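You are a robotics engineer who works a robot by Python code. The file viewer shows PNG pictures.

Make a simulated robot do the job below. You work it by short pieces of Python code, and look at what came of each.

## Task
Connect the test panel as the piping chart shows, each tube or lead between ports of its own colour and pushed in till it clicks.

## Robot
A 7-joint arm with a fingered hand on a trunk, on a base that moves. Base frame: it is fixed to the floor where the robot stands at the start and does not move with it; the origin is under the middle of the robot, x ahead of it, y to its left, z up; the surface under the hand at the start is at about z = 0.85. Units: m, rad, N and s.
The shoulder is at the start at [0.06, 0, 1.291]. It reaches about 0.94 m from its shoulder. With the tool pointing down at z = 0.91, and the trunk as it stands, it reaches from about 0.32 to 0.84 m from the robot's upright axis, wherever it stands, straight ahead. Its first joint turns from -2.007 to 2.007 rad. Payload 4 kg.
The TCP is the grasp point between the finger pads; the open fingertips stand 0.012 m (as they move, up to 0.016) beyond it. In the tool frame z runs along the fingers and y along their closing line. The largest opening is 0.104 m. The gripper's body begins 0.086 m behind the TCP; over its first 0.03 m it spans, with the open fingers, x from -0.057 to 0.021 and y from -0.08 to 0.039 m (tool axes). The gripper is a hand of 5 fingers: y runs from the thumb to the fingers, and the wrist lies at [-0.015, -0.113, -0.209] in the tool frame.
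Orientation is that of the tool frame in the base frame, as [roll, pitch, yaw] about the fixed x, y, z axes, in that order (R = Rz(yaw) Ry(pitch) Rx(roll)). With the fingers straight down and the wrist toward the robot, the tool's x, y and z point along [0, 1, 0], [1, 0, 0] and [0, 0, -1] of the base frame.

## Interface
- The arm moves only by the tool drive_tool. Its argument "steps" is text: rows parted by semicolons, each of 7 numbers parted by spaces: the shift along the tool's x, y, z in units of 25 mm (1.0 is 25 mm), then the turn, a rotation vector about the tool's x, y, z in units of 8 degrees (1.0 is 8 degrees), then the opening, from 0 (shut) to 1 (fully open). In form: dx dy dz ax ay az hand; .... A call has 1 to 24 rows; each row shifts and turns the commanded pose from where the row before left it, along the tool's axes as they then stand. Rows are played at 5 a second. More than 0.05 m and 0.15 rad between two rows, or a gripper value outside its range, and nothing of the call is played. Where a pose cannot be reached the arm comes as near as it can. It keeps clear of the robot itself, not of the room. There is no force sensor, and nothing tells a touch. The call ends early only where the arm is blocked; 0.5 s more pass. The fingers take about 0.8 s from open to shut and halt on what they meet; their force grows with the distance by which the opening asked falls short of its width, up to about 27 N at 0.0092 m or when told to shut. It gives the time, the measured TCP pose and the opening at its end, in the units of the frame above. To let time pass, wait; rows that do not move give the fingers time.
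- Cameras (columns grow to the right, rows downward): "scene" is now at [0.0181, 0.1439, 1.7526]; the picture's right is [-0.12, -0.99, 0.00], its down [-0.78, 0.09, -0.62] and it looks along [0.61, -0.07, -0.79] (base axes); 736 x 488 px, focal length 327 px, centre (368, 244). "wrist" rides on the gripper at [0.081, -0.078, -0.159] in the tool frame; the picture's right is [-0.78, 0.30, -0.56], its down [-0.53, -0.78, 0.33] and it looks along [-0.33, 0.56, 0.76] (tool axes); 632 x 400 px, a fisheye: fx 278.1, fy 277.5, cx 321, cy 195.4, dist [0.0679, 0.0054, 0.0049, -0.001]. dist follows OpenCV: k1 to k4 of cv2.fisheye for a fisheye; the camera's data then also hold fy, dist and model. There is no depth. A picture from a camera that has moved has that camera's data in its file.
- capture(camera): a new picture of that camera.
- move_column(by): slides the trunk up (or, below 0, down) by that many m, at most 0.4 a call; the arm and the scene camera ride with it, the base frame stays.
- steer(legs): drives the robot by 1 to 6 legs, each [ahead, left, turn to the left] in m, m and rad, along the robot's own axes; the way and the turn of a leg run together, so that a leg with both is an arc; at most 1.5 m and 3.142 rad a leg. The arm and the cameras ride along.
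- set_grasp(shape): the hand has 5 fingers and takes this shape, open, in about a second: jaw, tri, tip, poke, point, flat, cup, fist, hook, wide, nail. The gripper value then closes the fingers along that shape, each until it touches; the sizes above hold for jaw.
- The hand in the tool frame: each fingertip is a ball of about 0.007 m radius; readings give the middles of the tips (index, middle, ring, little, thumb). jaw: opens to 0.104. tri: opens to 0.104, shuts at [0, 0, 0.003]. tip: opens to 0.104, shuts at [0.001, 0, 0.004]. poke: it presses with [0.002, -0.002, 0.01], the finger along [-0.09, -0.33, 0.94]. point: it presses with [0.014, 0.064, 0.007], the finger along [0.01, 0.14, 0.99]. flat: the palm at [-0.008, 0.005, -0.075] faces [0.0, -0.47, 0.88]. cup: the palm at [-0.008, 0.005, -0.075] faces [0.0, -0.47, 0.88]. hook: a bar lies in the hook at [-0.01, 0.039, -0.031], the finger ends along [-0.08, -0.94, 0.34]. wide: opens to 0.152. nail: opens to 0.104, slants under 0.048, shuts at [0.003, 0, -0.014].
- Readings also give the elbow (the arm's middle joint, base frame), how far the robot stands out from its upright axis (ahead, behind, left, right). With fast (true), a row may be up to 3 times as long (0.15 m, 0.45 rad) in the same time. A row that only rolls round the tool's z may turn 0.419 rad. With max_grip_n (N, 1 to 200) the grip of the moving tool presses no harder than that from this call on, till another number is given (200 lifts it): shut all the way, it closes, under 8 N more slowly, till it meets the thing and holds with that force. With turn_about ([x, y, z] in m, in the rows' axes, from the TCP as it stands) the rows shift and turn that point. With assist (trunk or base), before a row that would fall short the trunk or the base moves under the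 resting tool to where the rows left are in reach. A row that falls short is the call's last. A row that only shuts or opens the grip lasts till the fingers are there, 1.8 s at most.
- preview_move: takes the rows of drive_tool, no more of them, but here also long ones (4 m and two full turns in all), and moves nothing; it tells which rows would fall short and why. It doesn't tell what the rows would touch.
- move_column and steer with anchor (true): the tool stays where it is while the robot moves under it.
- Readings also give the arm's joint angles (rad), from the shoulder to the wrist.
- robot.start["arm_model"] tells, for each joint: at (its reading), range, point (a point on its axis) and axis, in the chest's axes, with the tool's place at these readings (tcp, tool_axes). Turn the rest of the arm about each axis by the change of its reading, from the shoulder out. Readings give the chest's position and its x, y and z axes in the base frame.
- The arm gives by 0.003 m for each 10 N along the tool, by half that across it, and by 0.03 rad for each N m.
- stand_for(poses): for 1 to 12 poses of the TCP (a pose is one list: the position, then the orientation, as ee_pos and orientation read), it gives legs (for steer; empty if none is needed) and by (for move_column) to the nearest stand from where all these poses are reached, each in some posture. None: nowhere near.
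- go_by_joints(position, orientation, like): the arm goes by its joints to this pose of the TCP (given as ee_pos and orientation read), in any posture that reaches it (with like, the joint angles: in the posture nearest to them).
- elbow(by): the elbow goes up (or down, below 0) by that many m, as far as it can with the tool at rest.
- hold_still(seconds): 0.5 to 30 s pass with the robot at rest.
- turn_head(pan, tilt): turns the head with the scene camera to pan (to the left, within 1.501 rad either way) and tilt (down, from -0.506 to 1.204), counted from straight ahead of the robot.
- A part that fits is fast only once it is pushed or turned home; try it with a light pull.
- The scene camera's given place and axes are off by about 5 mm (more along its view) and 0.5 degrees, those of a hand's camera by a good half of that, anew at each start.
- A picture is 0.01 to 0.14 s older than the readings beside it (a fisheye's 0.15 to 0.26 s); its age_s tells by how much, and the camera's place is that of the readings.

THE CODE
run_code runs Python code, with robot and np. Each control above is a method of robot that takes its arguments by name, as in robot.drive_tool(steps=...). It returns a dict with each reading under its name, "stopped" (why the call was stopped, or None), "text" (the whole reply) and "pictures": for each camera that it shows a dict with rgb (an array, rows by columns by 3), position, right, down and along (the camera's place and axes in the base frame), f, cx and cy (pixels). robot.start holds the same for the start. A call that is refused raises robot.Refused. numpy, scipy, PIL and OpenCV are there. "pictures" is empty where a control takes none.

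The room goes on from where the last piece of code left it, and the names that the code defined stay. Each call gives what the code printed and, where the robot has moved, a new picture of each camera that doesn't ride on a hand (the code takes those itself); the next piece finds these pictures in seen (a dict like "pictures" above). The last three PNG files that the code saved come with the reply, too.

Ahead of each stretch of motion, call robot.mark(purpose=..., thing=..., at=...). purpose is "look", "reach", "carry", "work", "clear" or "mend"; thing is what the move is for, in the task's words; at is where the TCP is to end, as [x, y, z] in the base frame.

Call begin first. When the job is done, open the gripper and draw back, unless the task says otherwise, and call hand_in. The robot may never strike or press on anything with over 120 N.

Request:
begin()

```text
The code runs in /workdir/runs/start0.
t: 0.0
ee_pos: [0.4065, -0.229, 1.275]
orientation: [-3.142, -0.001, 1.57]
opening: 0.1036
shape: jaw
fingertips: [[0.0053, 0.0578, 0.0034], [-0.0105, 0.059, 0.0036], [-0.0282, 0.0591, 0.0002], [-0.0426, 0.0569, -0.0188], [0.0006, -0.0587, 0.0021]]
joint angles: [0.824, 0.068, 0.017, 1.965, 0.686, 0.754, -1.234]
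elbow: [0.0792, -0.0156, 1.6426]
trunk travel left (down, up): [-0.871, 0.119]
robot x, y, heading: [-0.0013, -0.0008, -0.001]
stands out: [0.483, 0.276, 0.276, 0.3]
chest position: [0.0013, -0.0008, 1.291]
chest axes: [[1.0, 0.0, -0.0006], [0.0, 1.0, -0.0001], [0.0006, 0.0001, 1.0]]
head pan, tilt: [-0.117, 0.904]
at 0 s; pictures: scene
```

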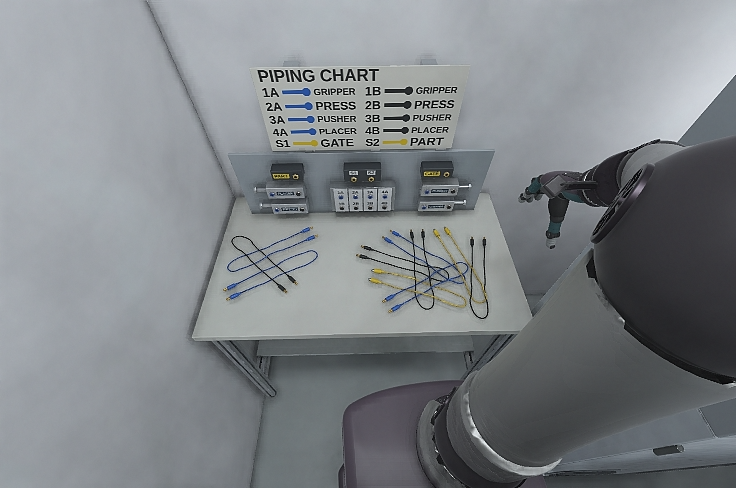

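```python
from PIL import Image
import cv2, json
s=robot.start
for k,v in s.items():
    if k!='pictures': print(k, v if k!='text' else '')
print({k:v for k,v in s['pictures']['scene'].items() if k!='rgb'})
im=Image.fromarray(s['pictures']['scene']['rgb'])
im.crop((220,50,520,230)).resize((1500,900),Image.LANCZOS).save('a.png')
im.crop((200,200,520,340)).resize((1600,700),Image.LANCZOS).save('b.png')
w=robot.capture(camera='wrist')
print(w.keys())
print({k:v for k,v in w['pictures']['wrist'].items() if k!='rgb'})
Image.fromarray(w['pictures']['wrist']['rgb']).save('c.png')
```

```text
stopped None
text 
t 0.0
ee_pos [0.4065, -0.229, 1.275]
orientation [-3.142, -0.001, 1.57]
opening 0.1036
shape jaw
fingertips [[0.0053, 0.0578, 0.0034], [-0.0105, 0.059, 0.0036], [-0.0282, 0.0591, 0.0002], [-0.0426, 0.0569, -0.0188], [0.0006, -0.0587, 0.0021]]
joint angles [0.824, 0.068, 0.017, 1.965, 0.686, 0.754, -1.234]
elbow [0.0792, -0.0156, 1.6426]
trunk travel left (down, up) [-0.871, 0.119]
robot x, y, heading [-0.0013, -0.0008, -0.001]
stands out [0.483, 0.276, 0.276, 0.3]
chest position [0.0013, -0.0008, 1.291]
chest axes [[1.0, 0.0, -0.0006], [0.0, 1.0, -0.0001], [0.0006, 0.0001, 1.0]]
head pan, tilt [-0.117, 0.904]
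arm_model {'at': [0.82467, 0.06772, 0.01676, 1.96524, 0.68626, 0.75451, -1.23447], 'range': [[-1.95477, 1.95477], [-0.31416, 2.70526], [-2.56563, 2.56563], [0.03491, 2.6529], [-2.86234, 2.86234], [-2.00713, 2.00713], [-3.00197, 3.00197]], 'point': [[0.0592, -0.0001, -0.0998], [0.0592, -0.0001, 0.0002], [0.0639, -0.0053, 0.1049], [0.075, -0.0175, 0.3494], [0.1444, -0.0899, 0.2995], [0.2918, -0.2438, 0.1934], [0.3339, -0.2438, 0.1375]], 'axis': [[0.0006, 0.0001, -1.0], [0.7343, 0.6789, 0.0005], [0.0453, -0.0497, 0.9977], [0.7228, 0.6911, 0.0016], [0.6192, -0.6466, -0.4456], [0.7536, 0.33, 0.5685], [0.6023, 0.0, -0.7983]], 'slides': [False, False, False, False, False, False, False], 'tcp': [0.4053, -0.2288, -0.0157], 'tool_axes': [[0.0, 1.0, 0.0], [1.0, 0.0, 0.0006], [0.0006, 0.0, -1.0]]}
{'position': array([0.0181, 0.1439, 1.7526]), 'right': array([-1.164e-01, -9.932e-01,  1.000e-04]), 'down': array([-0.7811,  0.0914, -0.6177]), 'along': array([ 0.6135, -0.072 , -0.7864]), 'f': 326.9, 'cx': 368.0, 'cy': 244.0, 'age_s': 0.131}
dict_keys(['stopped', 'text', 'taken', 'pictures'])
{'position': array([ 0.3298, -0.1478,  1.4344]), 'right': array([ 0.2959, -0.7763,  0.5565]), 'down': array([-0.777 , -0.5345, -0.3324]), 'along': array([ 0.5556, -0.3341, -0.7614]), 'f': 278.1, 'cx': 321.0, 'cy': 195.4, 'fy': 277.5, 'dist': array([ 0.0679,  0.0054,  0.0049, -0.001 ]), 'model': 'fisheye', 'age_s': 0.244}
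at 0 s; pictures: a.png, b.png, c.png
```

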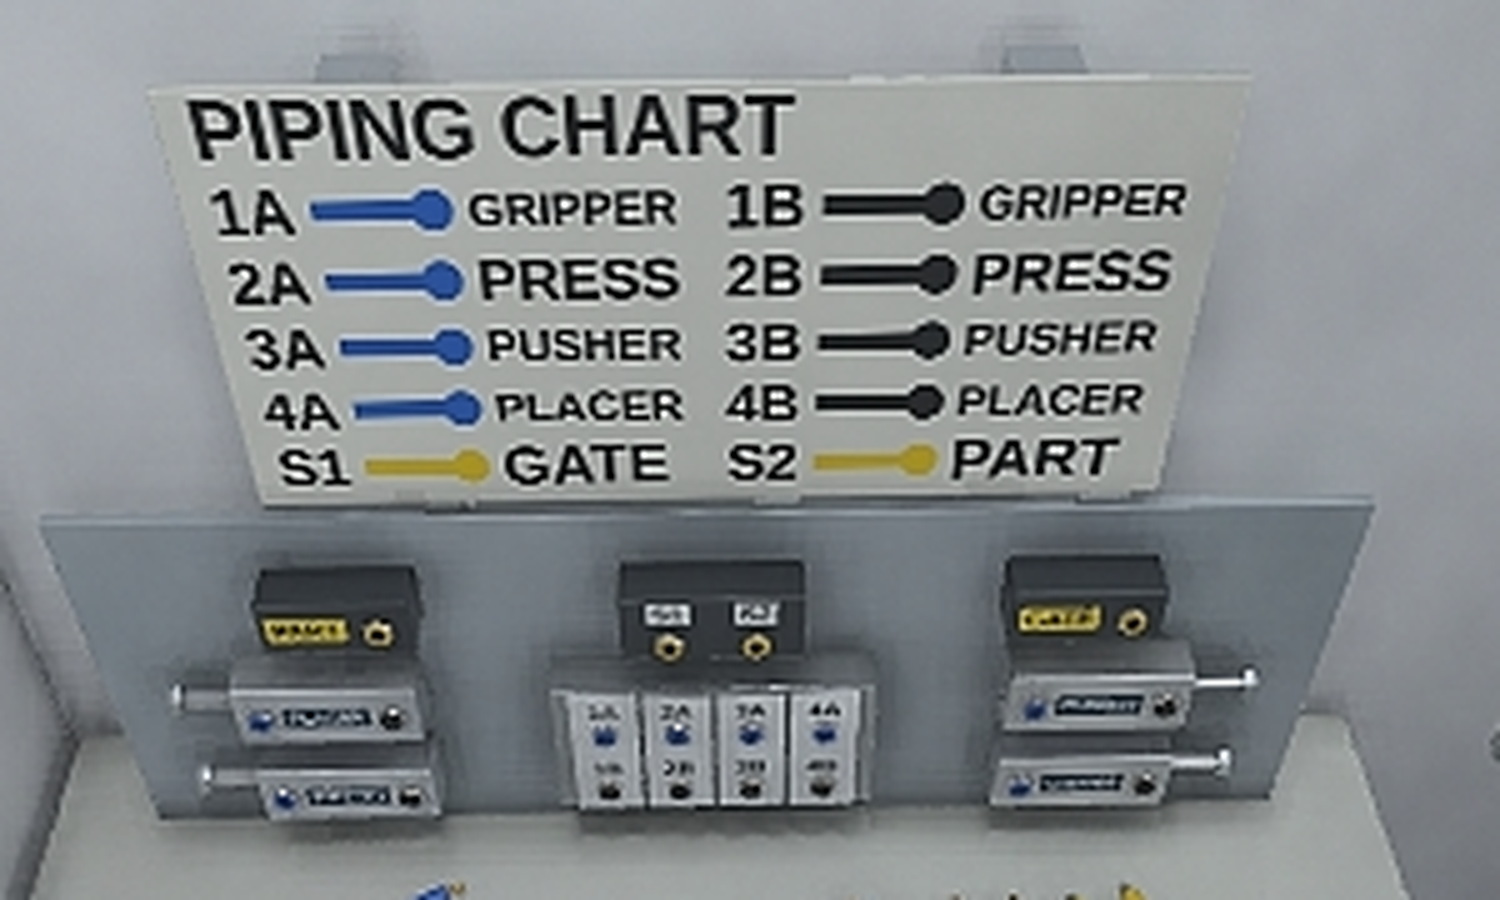

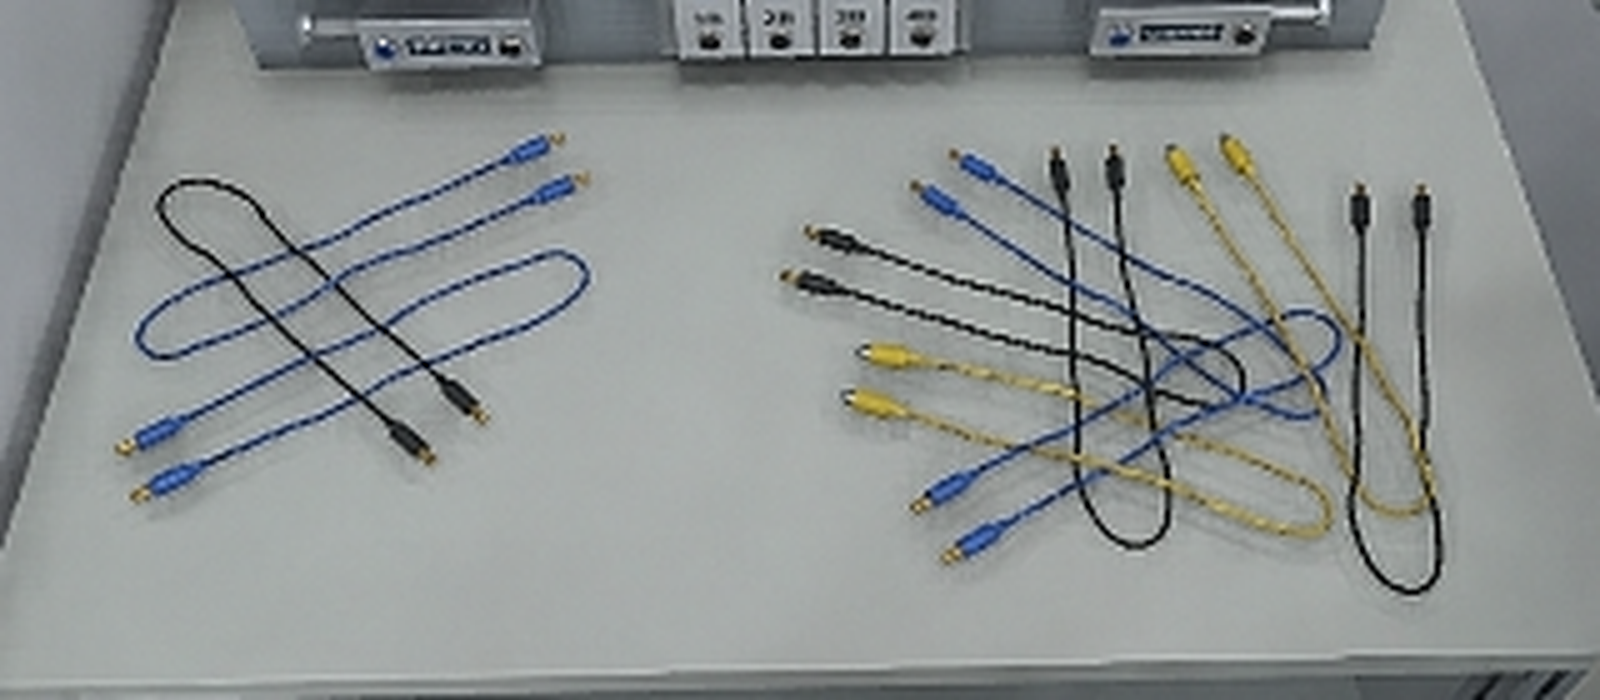

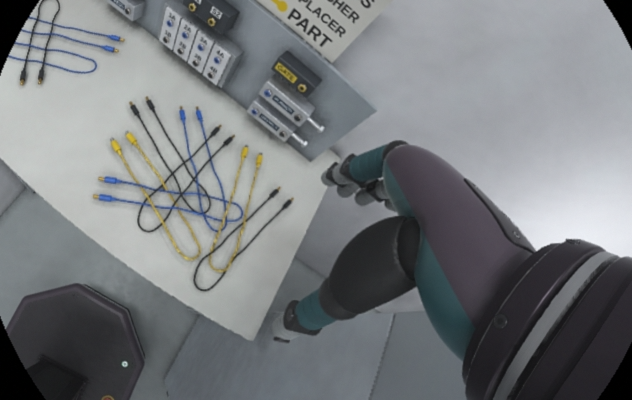

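```python
from scipy.spatial.transform import Rotation as Rot
np.set_printoptions(precision=4,suppress=True,linewidth=150)
def ray(c,u,v):
    if c.get('model')=='fisheye':
        K=np.array([[c['f'],0,c['cx']],[0,c['fy'],c['cy']],[0,0,1.]])
        xd=(u-c['cx'])/c['f']; yd=(v-c['cy'])/c['fy']
        td=np.hypot(xd,yd); k=c['dist']; t=td
        for _ in range(20):
            f=t*(1+k[0]*t**2+k[1]*t**4+k[2]*t**6+k[3]*t**8)-td
            df=1+3*k[0]*t**2+5*k[1]*t**4+7*k[2]*t**6+9*k[3]*t**8
            t-=f/df
        s=np.sin(t)/max(td,1e-9)
        d=xd*s*np.array(c['right'])+yd*s*np.array(c['down'])+np.cos(t)*np.array(c['along'])
    else:
        d=(u-c['cx'])/c['f']*np.array(c['right'])+(v-c['cy'])/c['f']*np.array(c['down'])+np.array(c['along'])
    return np.array(c['position']),d/np.linalg.norm(d)
def proj(c,P):
    P=np.atleast_2d(P)-np.array(c['position'])
    x=P@c['right'];y=P@c['down'];z=P@c['along']
    if c.get('model')=='fisheye':
        r=np.hypot(x,y);t=np.arctan2(r,z);k=c['dist']
        td=t*(1+k[0]*t**2+k[1]*t**4+k[2]*t**6+k[3]*t**8)
        o=np.c_[c['cx']+c['f']*td*x/np.maximum(r,1e-12),c['cy']+c['fy']*td*y/np.maximum(r,1e-12)]
    else:
        o=np.c_[c['cx']+c['f']*x/z,c['cy']+c['f']*y/z]
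    return o.squeeze()
def onz(c,u,v,z=0.85):
    o,d=ray(c,u,v); return o+d*(z-o[2])/d[2]
def tri(obs):
    A=np.zeros((3,3));b=np.zeros(3)
    for c,u,v in obs:
        o,d=ray(c,u,v);M=np.eye(3)-np.outer(d,d);A+=M;b+=M@o
    p=np.linalg.solve(A,b)
    return p,[np.round(proj(c,p)-[u,v],1).tolist() for c,u,v in obs]
S0=s['pictures']['scene'];W0=w['pictures']['wrist']
for n,uv in dict(FL=(193,338),FR=(533,329),BL=(236,197),BR=(488,193),panelL=(252,213),panelR=(474,209)).items(): print(n,onz(S0,*uv))
def crop(c,box,sc,name,grid=None):
    im=Image.fromarray(c['rgb']).crop(box); im=im.resize((im.width*sc,im.height*sc),Image.BICUBIC)
    im.save(name); return im
crop(W0,(140,0,340,170),7,'a.png')
crop(W0,(80,80,310,300),5,'b.png')
```

```text
FL [0.4405 0.5989 0.85  ]
FR [ 0.3533 -0.3799  0.85  ]
BL [1.018  0.5526 0.85  ]
BR [ 0.9241 -0.4459  0.85  ]
panelL [0.922  0.4809 0.85  ]
panelR [ 0.8444 -0.3622  0.85  ]
at 0 s; pictures: a.png, b.png
```

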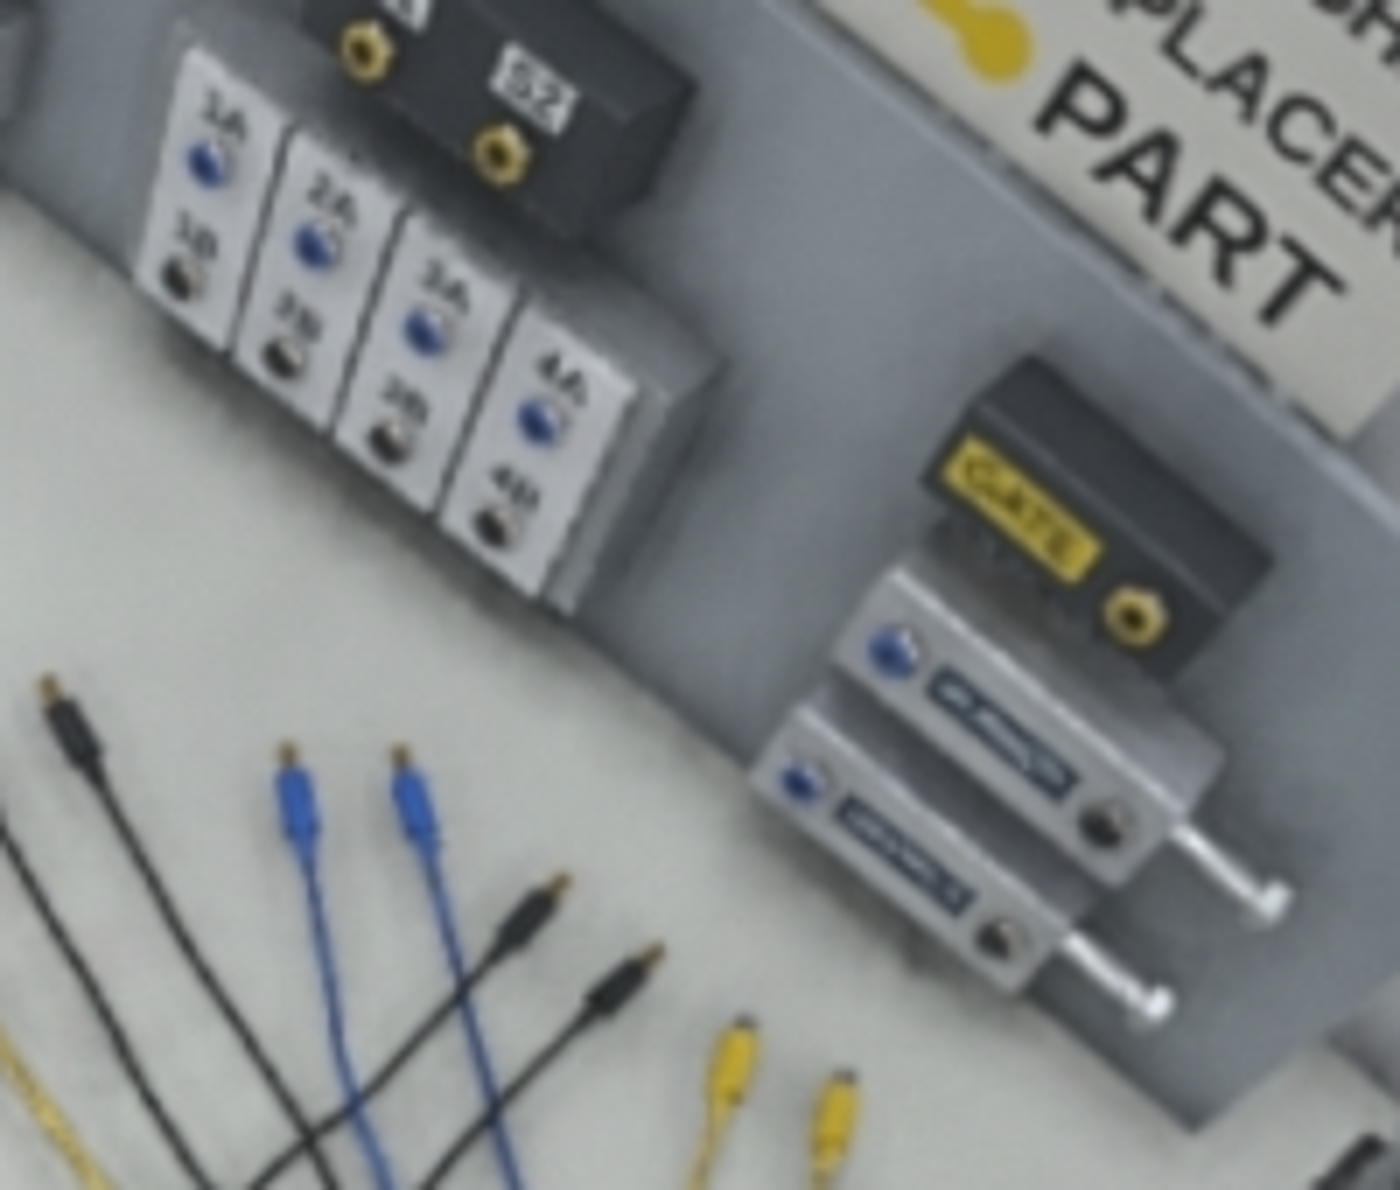

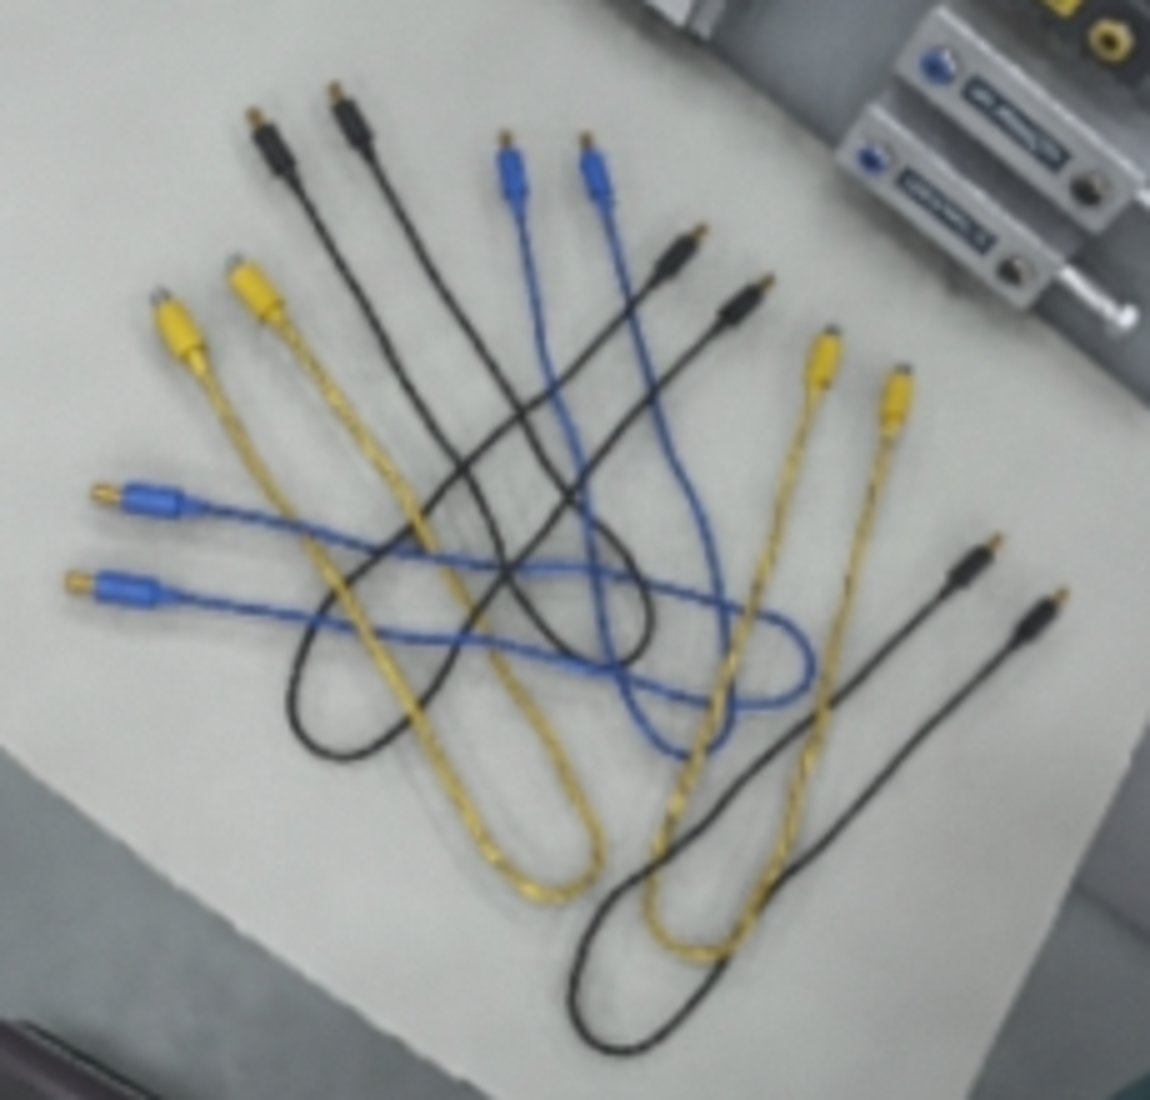

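```python
def uvs(p,o,sc): return (o[0]+p[0]/sc-0.5,o[1]+p[1]/sc-0.5)
sp={'1A':(605,735),'2A':(678,735),'3A':(751,735),'4A':(824,733),'1B':(610,790),'4B':(821,786),'S1':(669,648),'S2':(756,646),'GATE':(1132,622),'PUSHa':(1035,709),'PUSHb':(1164,706),'GRIPa':(1020,786),'GRIPb':(1143,784)}
wp={'1A':(208,165),'2A':(315,245),'3A':(425,330),'4A':(540,422),'1B':(180,280),'4B':(494,527),'S1':(366,52),'S2':(499,156),'GATE':(1135,617),'PUSHa':(893,652),'PUSHb':(1100,826),'GRIPa':(801,783),'GRIPb':(996,938)}
for k in sp: print(k,*tri([(S0,*uvs(sp[k],(220,50),5)),(W0,*uvs(wp[k],(140,0),7))]))
pl={'k1':((836,240),(353,122)),'k2':((815,281),(273,152)),'y1':((888,355),(254,288)),'y2':((876,403),(177,325)),'b1':((948,491),(152,498)),'b2':((981,538),(127,590)),'kk':((1360,210),(970,567)),'kk2':((1422,210),(1038,620)),'bb':((978,167),(594,175)),'yy':((1237,155),(897,398))}
for k,(a,b) in pl.items(): print(k,*tri([(S0,*uvs(a,(200,200),5)),(W0,*uvs(b,(80,80),5))]))
```

```text
1A [0.8001 0.1422 1.0054] [[0.1, 1.7], [1.5, -2.1]]
2A [0.7944 0.0949 1.0067] [[0.1, 1.5], [1.3, -1.8]]
3A [0.7884 0.0477 1.0081] [[0.1, 1.3], [1.2, -1.6]]
4A [0.7842 0.0003 1.0082] [[0.1, 1.4], [1.3, -1.7]]
1B [0.798  0.1419 0.9573] [[0.2, 1.5], [1.3, -1.9]]
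4B [0.7819 0.0005 0.9614] [[0.2, 1.4], [1.2, -1.8]]
S1 [0.797  0.0985 1.0778] [[-0.0, 1.7], [1.7, -1.9]]
S2 [0.7906 0.0451 1.0791] [[-0.1, 1.8], [1.9, -2.1]]
GATE [ 0.759  -0.1794  1.1031] [[-0.3, 1.6], [1.9, -1.7]]
PUSHa [ 0.7627 -0.131   1.0352] [[0.0, 1.3], [1.3, -1.6]]
PUSHb [ 0.7465 -0.2089  1.0439] [[0.0, 1.4], [1.4, -1.7]]
GRIPa [ 0.7596 -0.1301  0.9693] [[0.2, 1.2], [1.0, -1.6]]
GRIPb [ 0.7437 -0.2078  0.9794] [[0.2, 0.9], [0.7, -1.2]]
k1 [0.668  0.071  0.8971] [[0.3, 0.8], [0.5, -1.2]]
k2 [0.6346 0.0879 0.8972] [[0.5, 1.2], [0.7, -1.9]]
y1 [0.5739 0.0495 0.9   ] [[0.2, 0.4], [0.2, -0.7]]
y2 [0.5404 0.0619 0.9015] [[0.1, 0.1], [0.1, -0.2]]
b1 [0.48   0.0268 0.894 ] [[0.0, 0.0], [0.0, -0.0]]
b2 [0.446  0.0125 0.8957] [[0.2, 0.2], [0.0, -0.4]]
kk [ 0.6316 -0.2634  0.9301] [[-0.1, -0.1], [0.0, 0.1]]
kk2 [ 0.6236 -0.2996  0.9359] [[-0.2, -0.3], [-0.0, 0.6]]
bb [ 0.71   -0.0301  0.9077] [[0.3, 0.9], [0.6, -1.3]]
yy [ 0.6894 -0.1998  0.9238] [[0.1, 0.3], [0.2, -0.5]]
at 0 s; pictures: none, as the robot has not moved
```

```python
AM=robot.start['arm_model']
q0=np.array(AM['at']);QR=np.array(AM['range']);JP=np.array(AM['point']);JA=np.array(AM['axis']);JA/=np.linalg.norm(JA,axis=1)[:,None]
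T0=np.eye(4);T0[:3,:3]=Rot.from_matrix(np.array(AM['tool_axes']).T).as_matrix();T0[:3,3]=AM['tcp']
def rodr(a,t):
    K=np.array([[0,-a[2],a[1]],[a[2],0,-a[0]],[-a[1],a[0],0]]);return np.eye(3)+np.sin(t)*K+(1-np.cos(t))*K@K
def fk(q,full=False):
    R=np.eye(3);p=np.zeros(3);pts=[];axs=[]
    for i in range(7):
        pts.append(R@JP[i]+p);axs.append(R@JA[i])
        Ri=rodr(JA[i],q[i]-q0[i]);p=p+R@(JP[i]-Ri@JP[i]);R=R@Ri
    T=np.eye(4);T[:3,:3]=R@T0[:3,:3];T[:3,3]=R@T0[:3,3]+p
    return (T,np.array(pts),np.array(axs)) if full else T
def mkT(p,R):
    T=np.eye(4);T[:3,:3]=R;T[:3,3]=p;return T
def chestT(x,y,h,z): return mkT([x,y,z],rodr([0,0,1],h))
def ik(Tc,q,iters=60,null=0.0,qref=None):
    q=np.array(q,float)
    for it in range(iters):
        T,pts,axs=fk(q,True)
        e=np.r_[Tc[:3,3]-T[:3,3],0.3*Rot.from_matrix(Tc[:3,:3]@T[:3,:3].T).as_rotvec()]
        if np.linalg.norm(e)<2e-5 and (null==0 or it>iters//2): break
        J=np.r_[np.cross(axs,T[:3,3]-pts).T,0.3*axs.T]
        Ji=J.T@np.linalg.inv(J@J.T+2e-4*np.eye(6))
        dq=Ji@e
        if null and it<iters//2:
            mid=QR.mean(1) if qref is None else qref
            dq+=null*(np.eye(7)-Ji@J)@((mid-q)/(QR[:,1]-QR[:,0])**2*16)
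        dq*=min(1,0.4/np.abs(dq).max())
        q=np.clip(q+dq,QR[:,0]+0.01,QR[:,1]-0.01)
    return q,np.linalg.norm(e)
def toolR(yaw,tilt,roll=0):
    # plug direction (cos yaw, sin yaw,0); hand leaning back by tilt; roll about the plug axis
    d=np.array([np.cos(yaw),np.sin(yaw),0]);up=np.array([0,0,1.])
    x=d*np.cos(tilt)+up*np.sin(tilt);z=d*np.sin(tilt)-up*np.cos(tilt);y=np.cross(z,x)
    return rodr(d,roll)@np.c_[x,y,z]
print(np.linalg.norm(JP[3]-JP[1]),np.linalg.norm(JP[5]-JP[3]),T0[:3,:3].T@(JP[5]-T0[:3,3]),T0[:3,:3].T@(JP[6]-T0[:3,3]))
# plugs: (tip px, rear px) in crop b (200,200,x5)
PL={'Lb1a':((563,136),(512,158)),'Lb1b':((590,178),(536,196)),'Lb2a':((117,448),(180,425)),'Lb2b':((132,497),(195,470)),'Lka':((487,420),(443,381)),'Lkb':((437,463),(392,423)),
'k1a':((806,231),(860,246)),'k1b':((781,274),(840,288)),'y1a':((858,351),(915,359)),'y1b':((843,398),(905,411)),'b1a':((912,509),(972,478)),'b1b':((943,560),(1004,525)),
'b2a':((950,152),(1000,178)),'b2b':((912,183),(962,212)),'k2a':((1055,146),(1063,194)),'k2b':((1114,145),(1117,191)),'y2a':((1172,146),(1192,184)),'y2b':((1224,135),(1248,174)),'k3a':((1360,184),(1361,232)),'k3b':((1422,185),(1423,232))}
P0={}
for k,(a,b) in PL.items():
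    A=onz(S0,*uvs(a,(200,200),5),0.858);B=onz(S0,*uvs(b,(200,200),5),0.858)
    P0[k]=((A*0.4+B*0.6),np.arctan2(*(A-B)[1::-1]))
    print(k,P0[k][0],round(np.degrees(P0[k][1])),round(np.linalg.norm(A-B),3))
```

```text
0.349990057001624 0.35007132130467356 [-0.015  -0.1134 -0.2092] [-0.015  -0.0713 -0.1532]
Lb1a [0.8089 0.2763 0.858 ] -65 0.04
Lb1b [0.7696 0.2586 0.858 ] -72 0.04
Lb2a [0.5977 0.5132 0.858 ] 109 0.039
Lb2b [0.5625 0.4992 0.858 ] 112 0.039
Lka [0.6035 0.3223 0.858 ] -139 0.044
Lkb [0.5755 0.3531 0.858 ] -138 0.044
k1a [0.7011 0.0667 0.858 ] 64 0.04
k1b [0.6669 0.0856 0.858 ] 67 0.042
y1a [0.6021 0.0426 0.858 ] 74 0.038
y1b [0.5651 0.0554 0.858 ] 70 0.041
b1a [0.4999 0.0217 0.858 ] 113 0.043
b1b [0.465  0.0079 0.858 ] 115 0.045
b2a [ 0.7542 -0.0413  0.858 ] 48 0.042
b2b [ 0.7276 -0.0097  0.858 ] 46 0.043
k2a [ 0.7412 -0.0968  0.858 ] -4 0.045
k2b [ 0.7385 -0.1369  0.858 ] -10 0.043
y2a [ 0.7362 -0.186   0.858 ] 9 0.037
y2b [ 0.7413 -0.2272  0.858 ] 11 0.039
k3a [ 0.6827 -0.2989  0.858 ] -17 0.044
k3b [ 0.6773 -0.3419  0.858 ] -18 0.043
at 0 s; pictures: none, as the robot has not moved
```

```python
robot.mark(purpose='reach',thing='tube plug',at=[0.4065,-0.229,1.275])
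r=robot.set_grasp(shape='tip')
print(r['text'])
W1=robot.capture(camera='wrist')['pictures']['wrist']
crop(W1,(0,0,632,400),2,'a.png')
S1=robot.capture(camera='scene')['pictures']['scene']
crop(S1,(500,150,640,270),8,'b.png')
```

```text
t: 0.9
ee_pos: [0.4062, -0.2288, 1.2747]
orientation: [-3.14, -0.001, 1.57]
opening: 0.1033
shape: tip
fingertips: [[-0.0011, 0.0572, 0.004], [-0.0085, -0.0025, -0.0427], [-0.0254, -0.0082, -0.0502], [-0.0354, -0.0096, -0.0546], [0.0006, -0.0587, 0.0021]]
joint angles: [0.824, 0.068, 0.017, 1.967, 0.686, 0.754, -1.234]
elbow: [0.0792, -0.0156, 1.6426]
trunk travel left (down, up): [-0.871, 0.119]
robot x, y, heading: [-0.0013, -0.0008, -0.001]
stands out: [0.474, 0.276, 0.276, 0.299]
chest position: [0.0013, -0.0008, 1.291]
chest axes: [[1.0, 0.0, -0.0006], [0.0, 1.0, -0.0001], [0.0006, 0.0001, 1.0]]
head pan, tilt: [-0.117, 0.904]
at 1 s; pictures: scene, a.png, b.png
```

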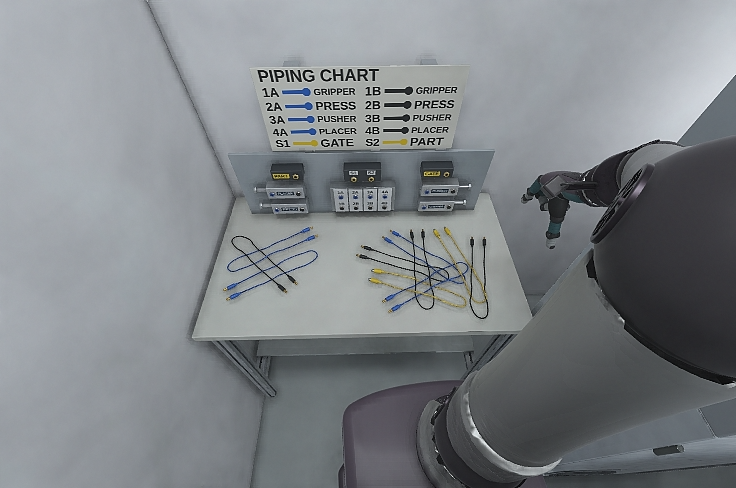

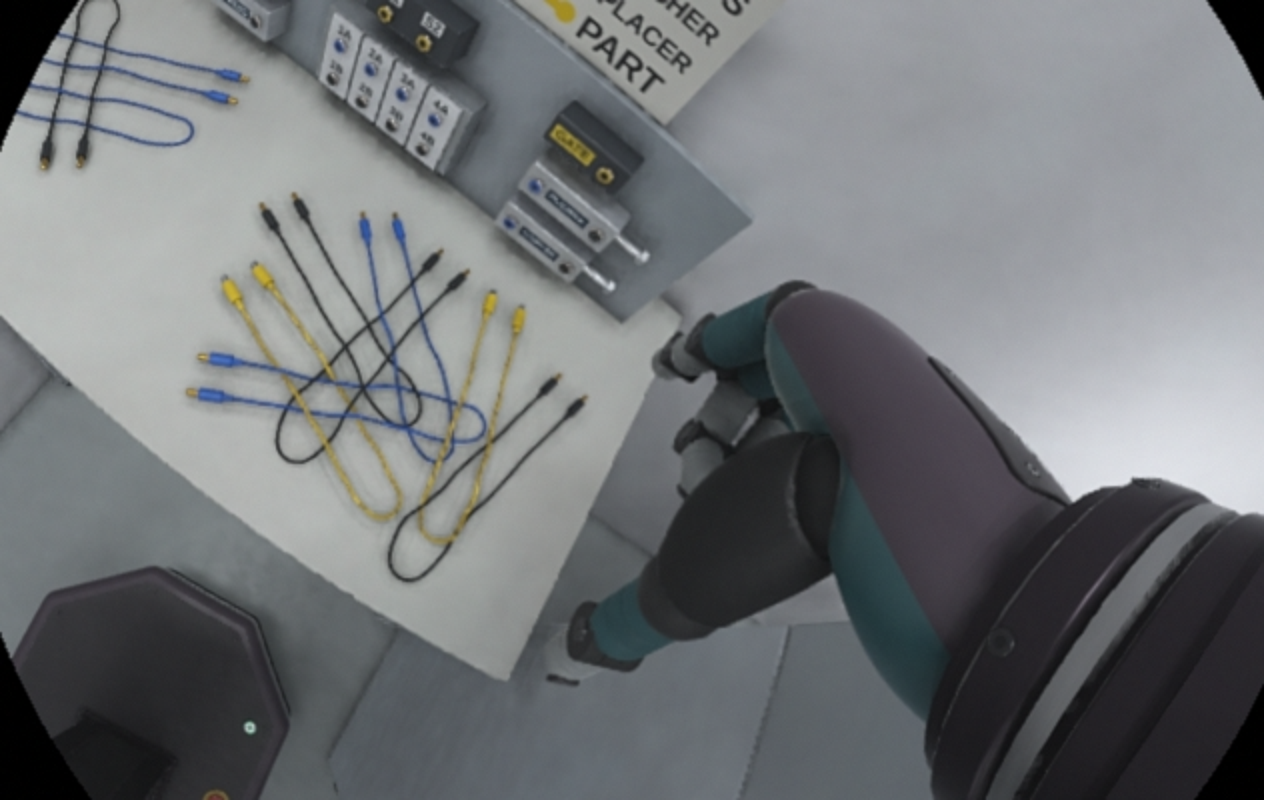

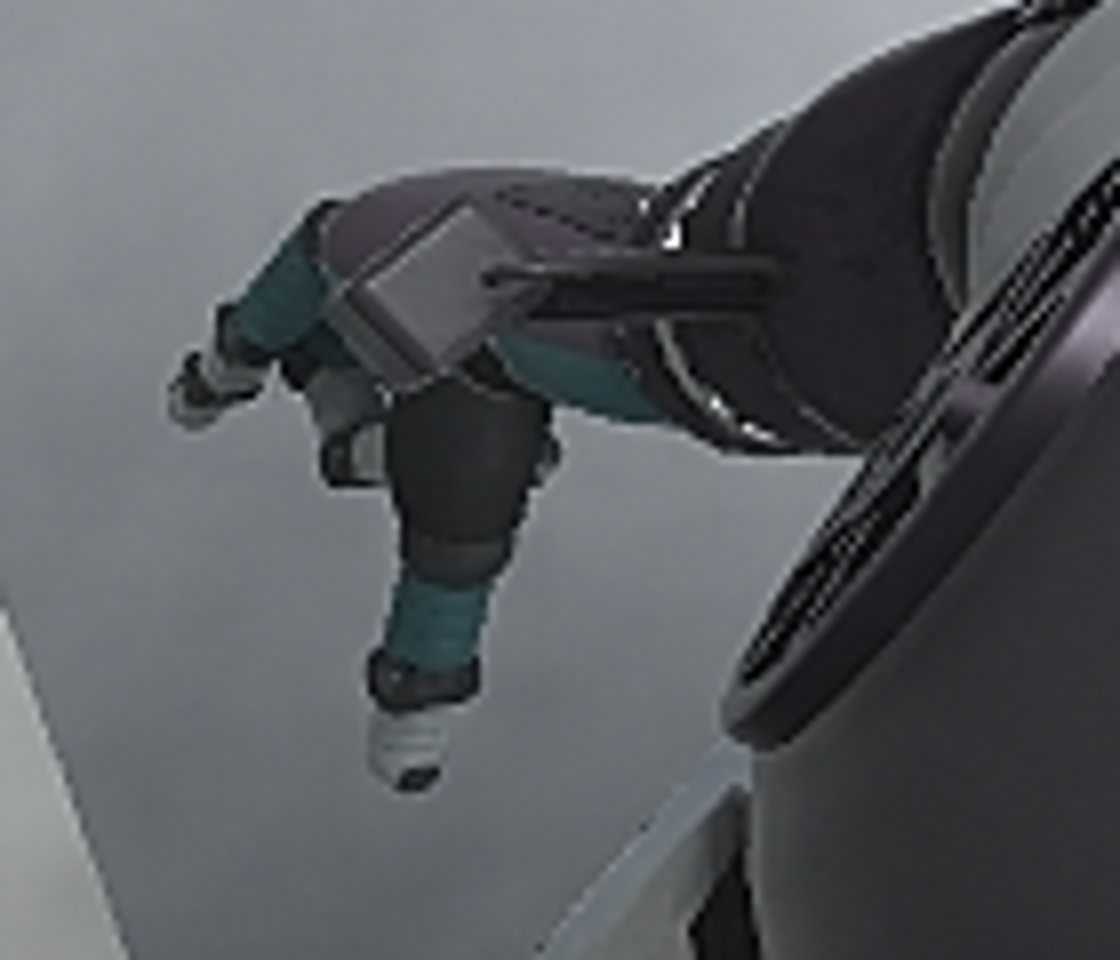

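```python
PY=np.arctan2(-0.0776,0.843)  # panel normal yaw
nrm=np.array([np.cos(PY),np.sin(PY),0]);lft=np.array([-np.sin(PY),np.cos(PY),0])
def onplane(c,u,v,p0,n):
    o,d=ray(c,u,v);return o+d*((p0-o)@n)/(d@n)
sp.update({'2B':(680,789),'3B':(750,788),'PART':(378,634),'PLACa':(261,721),'PLACb':(391,718),'PRESa':(285,800),'PRESb':(409,798)})
pp=np.array([0.8832,0.06,0.85])-0.055*nrm
PR0={k:onplane(S0,*uvs(v,(220,50),5),pp,nrm) for k,v in sp.items()}
for k,v in PR0.items(): print(k,v)
rng=np.random.default_rng(0)
def margin(q): return np.min(np.minimum(q-QR[:,0],QR[:,1]-q)[[0,2,3,4,5,6]])
def sols(Tc,n=8):
    out=[]
    for i in range(n):
        qi=q0 if i==0 else rng.uniform(QR[:,0]*0.7,QR[:,1]*0.7)
        q,e=ik(Tc,qi,80,null=0.3)
        if e<1e-3 and not any(np.abs(q-o).max()<0.3 for o in out): out.append(q)
    return out
import time;t=time.time()
C=chestT(0.08,0.15,0,1.25)
for k in ['1B','4B','S1','GATE','GRIPb','PRESa','PART']:
    T=np.linalg.inv(C)@mkT(PR0[k]-0.02*nrm,toolR(PY,np.radians(32)))
    print(k,[np.round(q,2).tolist() for q in sols(T)])
for k,(p,y) in P0.items():
    T=np.linalg.inv(C)@mkT(p,toolR(y,np.radians(32)))
    print(k,round(np.degrees(y)),(C@T@[-.015,-.113,-.209,1])[:3],[np.round(q,2).tolist() for q in sols(T,4)])
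print(time.time()-t)
```

```text
1A [0.8355 0.142  0.9797]
2A [0.831  0.0927 0.9785]
3A [0.8264 0.0433 0.9774]
4A [ 0.8219 -0.0063  0.9781]
1B [0.8355 0.142  0.9268]
4B [ 0.8219 -0.0062  0.9271]
S1 [0.8313 0.0961 1.055 ]
S2 [0.8262 0.0404 1.0555]
GATE [ 0.8042 -0.1987  1.0702]
PUSHa [ 0.8089 -0.1471  0.9968]
PUSHb [ 0.8009 -0.2339  0.9975]
GRIPa [ 0.8089 -0.1468  0.9235]
GRIPb [ 0.8009 -0.234   0.9233]
2B [0.831  0.0929 0.9266]
3B [0.8265 0.0437 0.9263]
PART [0.8481 0.2792 1.0704]
PLACa [0.8564 0.3693 0.9979]
PLACb [0.8485 0.283  0.9986]
PRESa [0.8565 0.3699 0.9226]
PRESb [0.8485 0.2832 0.9224]
1B [[-0.04, 1.31, 0.31, 1.1, 1.68, -1.02, -0.18], [-0.63, 1.48, -0.86, 1.1, 0.05, 0.61, 2.33], [-0.73, 1.65, -1.19, 1.1, -2.51, -0.68, -1.12]]
4B [[0.16, 1.24, 0.17, 1.23, 1.61, -0.78, -0.18], [-0.52, 1.61, -1.15, 1.23, -2.32, -0.44, -1.5], [-0.45, 1.49, -0.94, 1.23, 0.34, 0.37, 1.95]]
S1 [[0.06, 1.01, 0.32, 1.26, 1.79, -1.02, -0.35], [-0.63, 1.22, -0.94, 1.26, 0.11, 0.62, 2.07]]
GATE [[0.55, 1.01, 0.28, 1.2, 1.76, -0.64, -0.71], [-0.04, 1.16, -0.83, 1.2, 0.37, 0.35, 1.41]]
GRIPb [[0.53, 1.32, 0.16, 1.03, 1.56, -0.51, -0.48], [0.0, 1.58, -1.03, 1.03, -2.09, -0.29, -2.06], [0.07, 1.48, -0.81, 1.03, 0.5, 0.21, 1.43]]
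PRESa [[-0.47, 1.74, 0.78, 0.17, 1.5, -1.43, -0.5], [-0.57, 1.73, -0.47, 0.16, -0.36, 1.35, 2.58]]
PART [[-0.2, 1.19, 0.51, 0.9, 1.78, -1.37, -0.39], [-0.7, 1.24, -0.71, 0.9, -0.18, 1.04, 2.4]]
Lb1a -65 [0.86   0.4356 1.0273] []
Lb1b -72 [0.8399 0.4105 1.0273] []
Lb2a 109 [0.5301 0.36   1.0273] [[-0.62, 1.26, -0.16, 1.57, 2.47, 0.63, -1.9], [-0.07, 1.37, 0.55, 1.57, -0.25, -0.34, 0.15]]
Lb2b 112 [0.5047 0.3421 1.0273] [[-0.58, 1.23, -0.11, 1.67, 2.46, 0.68, -2.02], [-0.02, 1.36, 0.56, 1.67, -0.33, -0.38, 0.14]]
Lka -139 [0.7708 0.3185 1.0273] [[-0.21, 1.75, 0.33, 0.32, 0.05, 1.81, -1.83]]
Lkb -138 [0.7429 0.3519 1.0273] [[-0.22, 1.66, 0.38, 0.54, 0.02, 1.68, -1.79], [-0.49, 1.69, -0.62, 0.54, -2.13, -1.81, 1.11]]
k1a 64 [0.5455 0.0051 1.0273] [[0.08, 1.29, -0.33, 1.61, 2.45, 0.75, -1.77], [0.63, 1.29, 0.36, 1.61, -0.55, -0.42, 0.58]]
k1b 67 [0.5147 0.016  1.0273] [[0.07, 1.26, -0.31, 1.72, 2.47, 0.83, -1.87], [0.62, 1.26, 0.32, 1.72, -0.58, -0.5, 0.59]]
y1a 74 [ 0.4591 -0.0443  1.0273] [[0.4, 1.22, -0.16, 1.8, 2.19, 0.86, -2.08], [0.73, 1.23, 0.2, 1.8, -1.0, -0.6, 0.8]]
y1b 70 [ 0.4161 -0.0206  1.0273] [[0.3, 1.23, -0.25, 1.95, 2.37, 1.0, -2.13], [0.71, 1.21, 0.16, 1.95, -0.8, -0.72, 0.65]]
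b1a 113 [ 0.444  -0.1361  1.0273] [[1.24, 1.38, 0.59, 1.66, 0.29, 0.57, -1.48], [0.49, 1.27, -0.31, 1.66, -1.7, -1.14, 1.04]]
b1b 115 [ 0.4143 -0.1516  1.0273] [[1.28, 1.35, 0.53, 1.69, 0.32, 0.62, -1.57]]
b2a 48 [ 0.5877 -0.058   1.0273] [[0.13, 1.38, -0.45, 1.37, 2.46, 0.6, -1.47], [0.68, 1.35, 0.36, 1.37, -0.3, -0.29, 0.51]]
b2b 46 [ 0.5605 -0.0196  1.0273] [[-0.04, 1.38, -0.56, 1.53, 2.64, 0.68, -1.46], [0.56, 1.28, 0.23, 1.53, -0.21, -0.44, 0.61]]
k2a -4 [0.626  0.0247 1.0273] [[0.19, 1.32, -0.09, 1.34, 1.34, -0.51, 0.18]]
k2b -10 [ 0.6359 -0.0046  1.0273] [[0.28, 1.35, -0.03, 1.26, 1.44, -0.56, 0.05], [-0.23, 1.62, -0.92, 1.26, 0.67, 0.16, 1.62], [-0.28, 1.68, -1.03, 1.26, -2.1, -0.22, -1.79]]
y2a 9 [ 0.5972 -0.0928  1.0273] [[0.38, 1.35, -0.17, 1.27, 0.62, -0.29, 0.6], [-0.2, 1.95, -1.39, 1.27, -0.77, -0.55, -2.99]]
y2b 11 [ 0.5984 -0.1399  1.0273] [[0.49, 1.39, -0.12, 1.15, 0.49, -0.22, 0.58]]
k3a -17 [ 0.5973 -0.155   1.0273] [[0.55, 1.4, -0.06, 1.12, 1.46, -0.45, -0.09], [0.13, 1.61, -0.87, 1.12, 0.7, 0.12, 1.42]]
k3b -18 [ 0.5951 -0.196   1.0273] [[0.66, 1.44, 0.02, 1.0, 1.5, -0.46, -0.26], [0.24, 1.63, -0.87, 1.0, 0.6, 0.16, 1.48]]
3.922666549682617
at 1 s; pictures: none, as the robot has not moved
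```

```python
VIEWS=[]
def TCP(r): return mkT(r['ee_pos'],Rot.from_euler('xyz',r['orientation']).as_matrix())
ST={'r':r}
def snap(cam='wrist'):
    c=robot.capture(camera=cam)['pictures'][cam]; c=dict(c); c['cam']=cam; c['r']={k:v for k,v in ST['r'].items() if k not in('pictures','text')}; c['id']=len(VIEWS); VIEWS.append(c); return c
for c,cam in((S1,'scene'),(W1,'wrist')):
    c['cam']=cam;c['r']={k:v for k,v in r.items() if k not in('pictures','text')};c['id']=len(VIEWS);VIEWS.append(c)
robot.mark(purpose='reach',thing='test panel',at=[0.526,-0.029,1.175])
ST['r']=robot.steer(legs=[[0.12,0.20,0]]);print(ST['r']['text'])
snap('scene');snap('wrist')
ST['r']=robot.move_column(by=-0.10);print(ST['r']['text'])
c=snap('scene');crop(c,(0,0,736,488),2,'a.png')
c=snap('wrist');crop(c,(0,0,632,400),2,'b.png')
crop(VIEWS[3],(0,0,632,400),2,'c.png')
```

```text
t: 3.0
ee_pos: [0.527, -0.0278, 1.2754]
orientation: [-3.14, -0.001, 1.572]
opening: 0.104
shape: tip
fingertips: [[-0.0009, 0.0576, 0.0021], [-0.009, -0.0031, -0.0471], [-0.0245, -0.007, -0.055], [-0.0356, -0.0082, -0.0625], [0.0002, -0.0603, 0.0023]]
joint angles: [0.824, 0.068, 0.017, 1.967, 0.686, 0.754, -1.234]
elbow: [0.1972, 0.1831, 1.6428]
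trunk travel left (down, up): [-0.871, 0.119]
robot x, y, heading: [0.1247, 0.1985, 0.008]
stands out: [0.475, 0.276, 0.276, 0.299]
chest position: [0.1209, 0.1984, 1.291]
chest axes: [[1.0, 0.0018, -0.0008], [-0.0018, 1.0, -0.0003], [0.0008, 0.0003, 1.0]]
head pan, tilt: [-0.117, 0.904]
t: 4.8
ee_pos: [0.5265, -0.0288, 1.1761]
orientation: [-3.14, -0.001, 1.572]
opening: 0.104
shape: tip
fingertips: [[-0.0009, 0.0576, 0.0021], [-0.009, -0.0031, -0.0471], [-0.0245, -0.007, -0.055], [-0.0356, -0.0082, -0.0625], [0.0002, -0.0603, 0.0023]]
joint angles: [0.841, 0.066, 0.035, 1.965, 0.684, 0.754, -1.232]
elbow: [0.1985, 0.1802, 1.5395]
trunk travel left (down, up): [-0.771, 0.219]
robot x, y, heading: [0.1248, 0.1988, 0.008]
stands out: [0.474, 0.276, 0.276, 0.3]
chest position: [0.12, 0.2001, 1.1909]
chest axes: [[1.0, 0.0017, -0.0006], [-0.0017, 1.0, -0.0001], [0.0006, 0.0001, 1.0]]
head pan, tilt: [-0.117, 0.904]
at 5 s; pictures: scene, a.png, b.png, c.png
```

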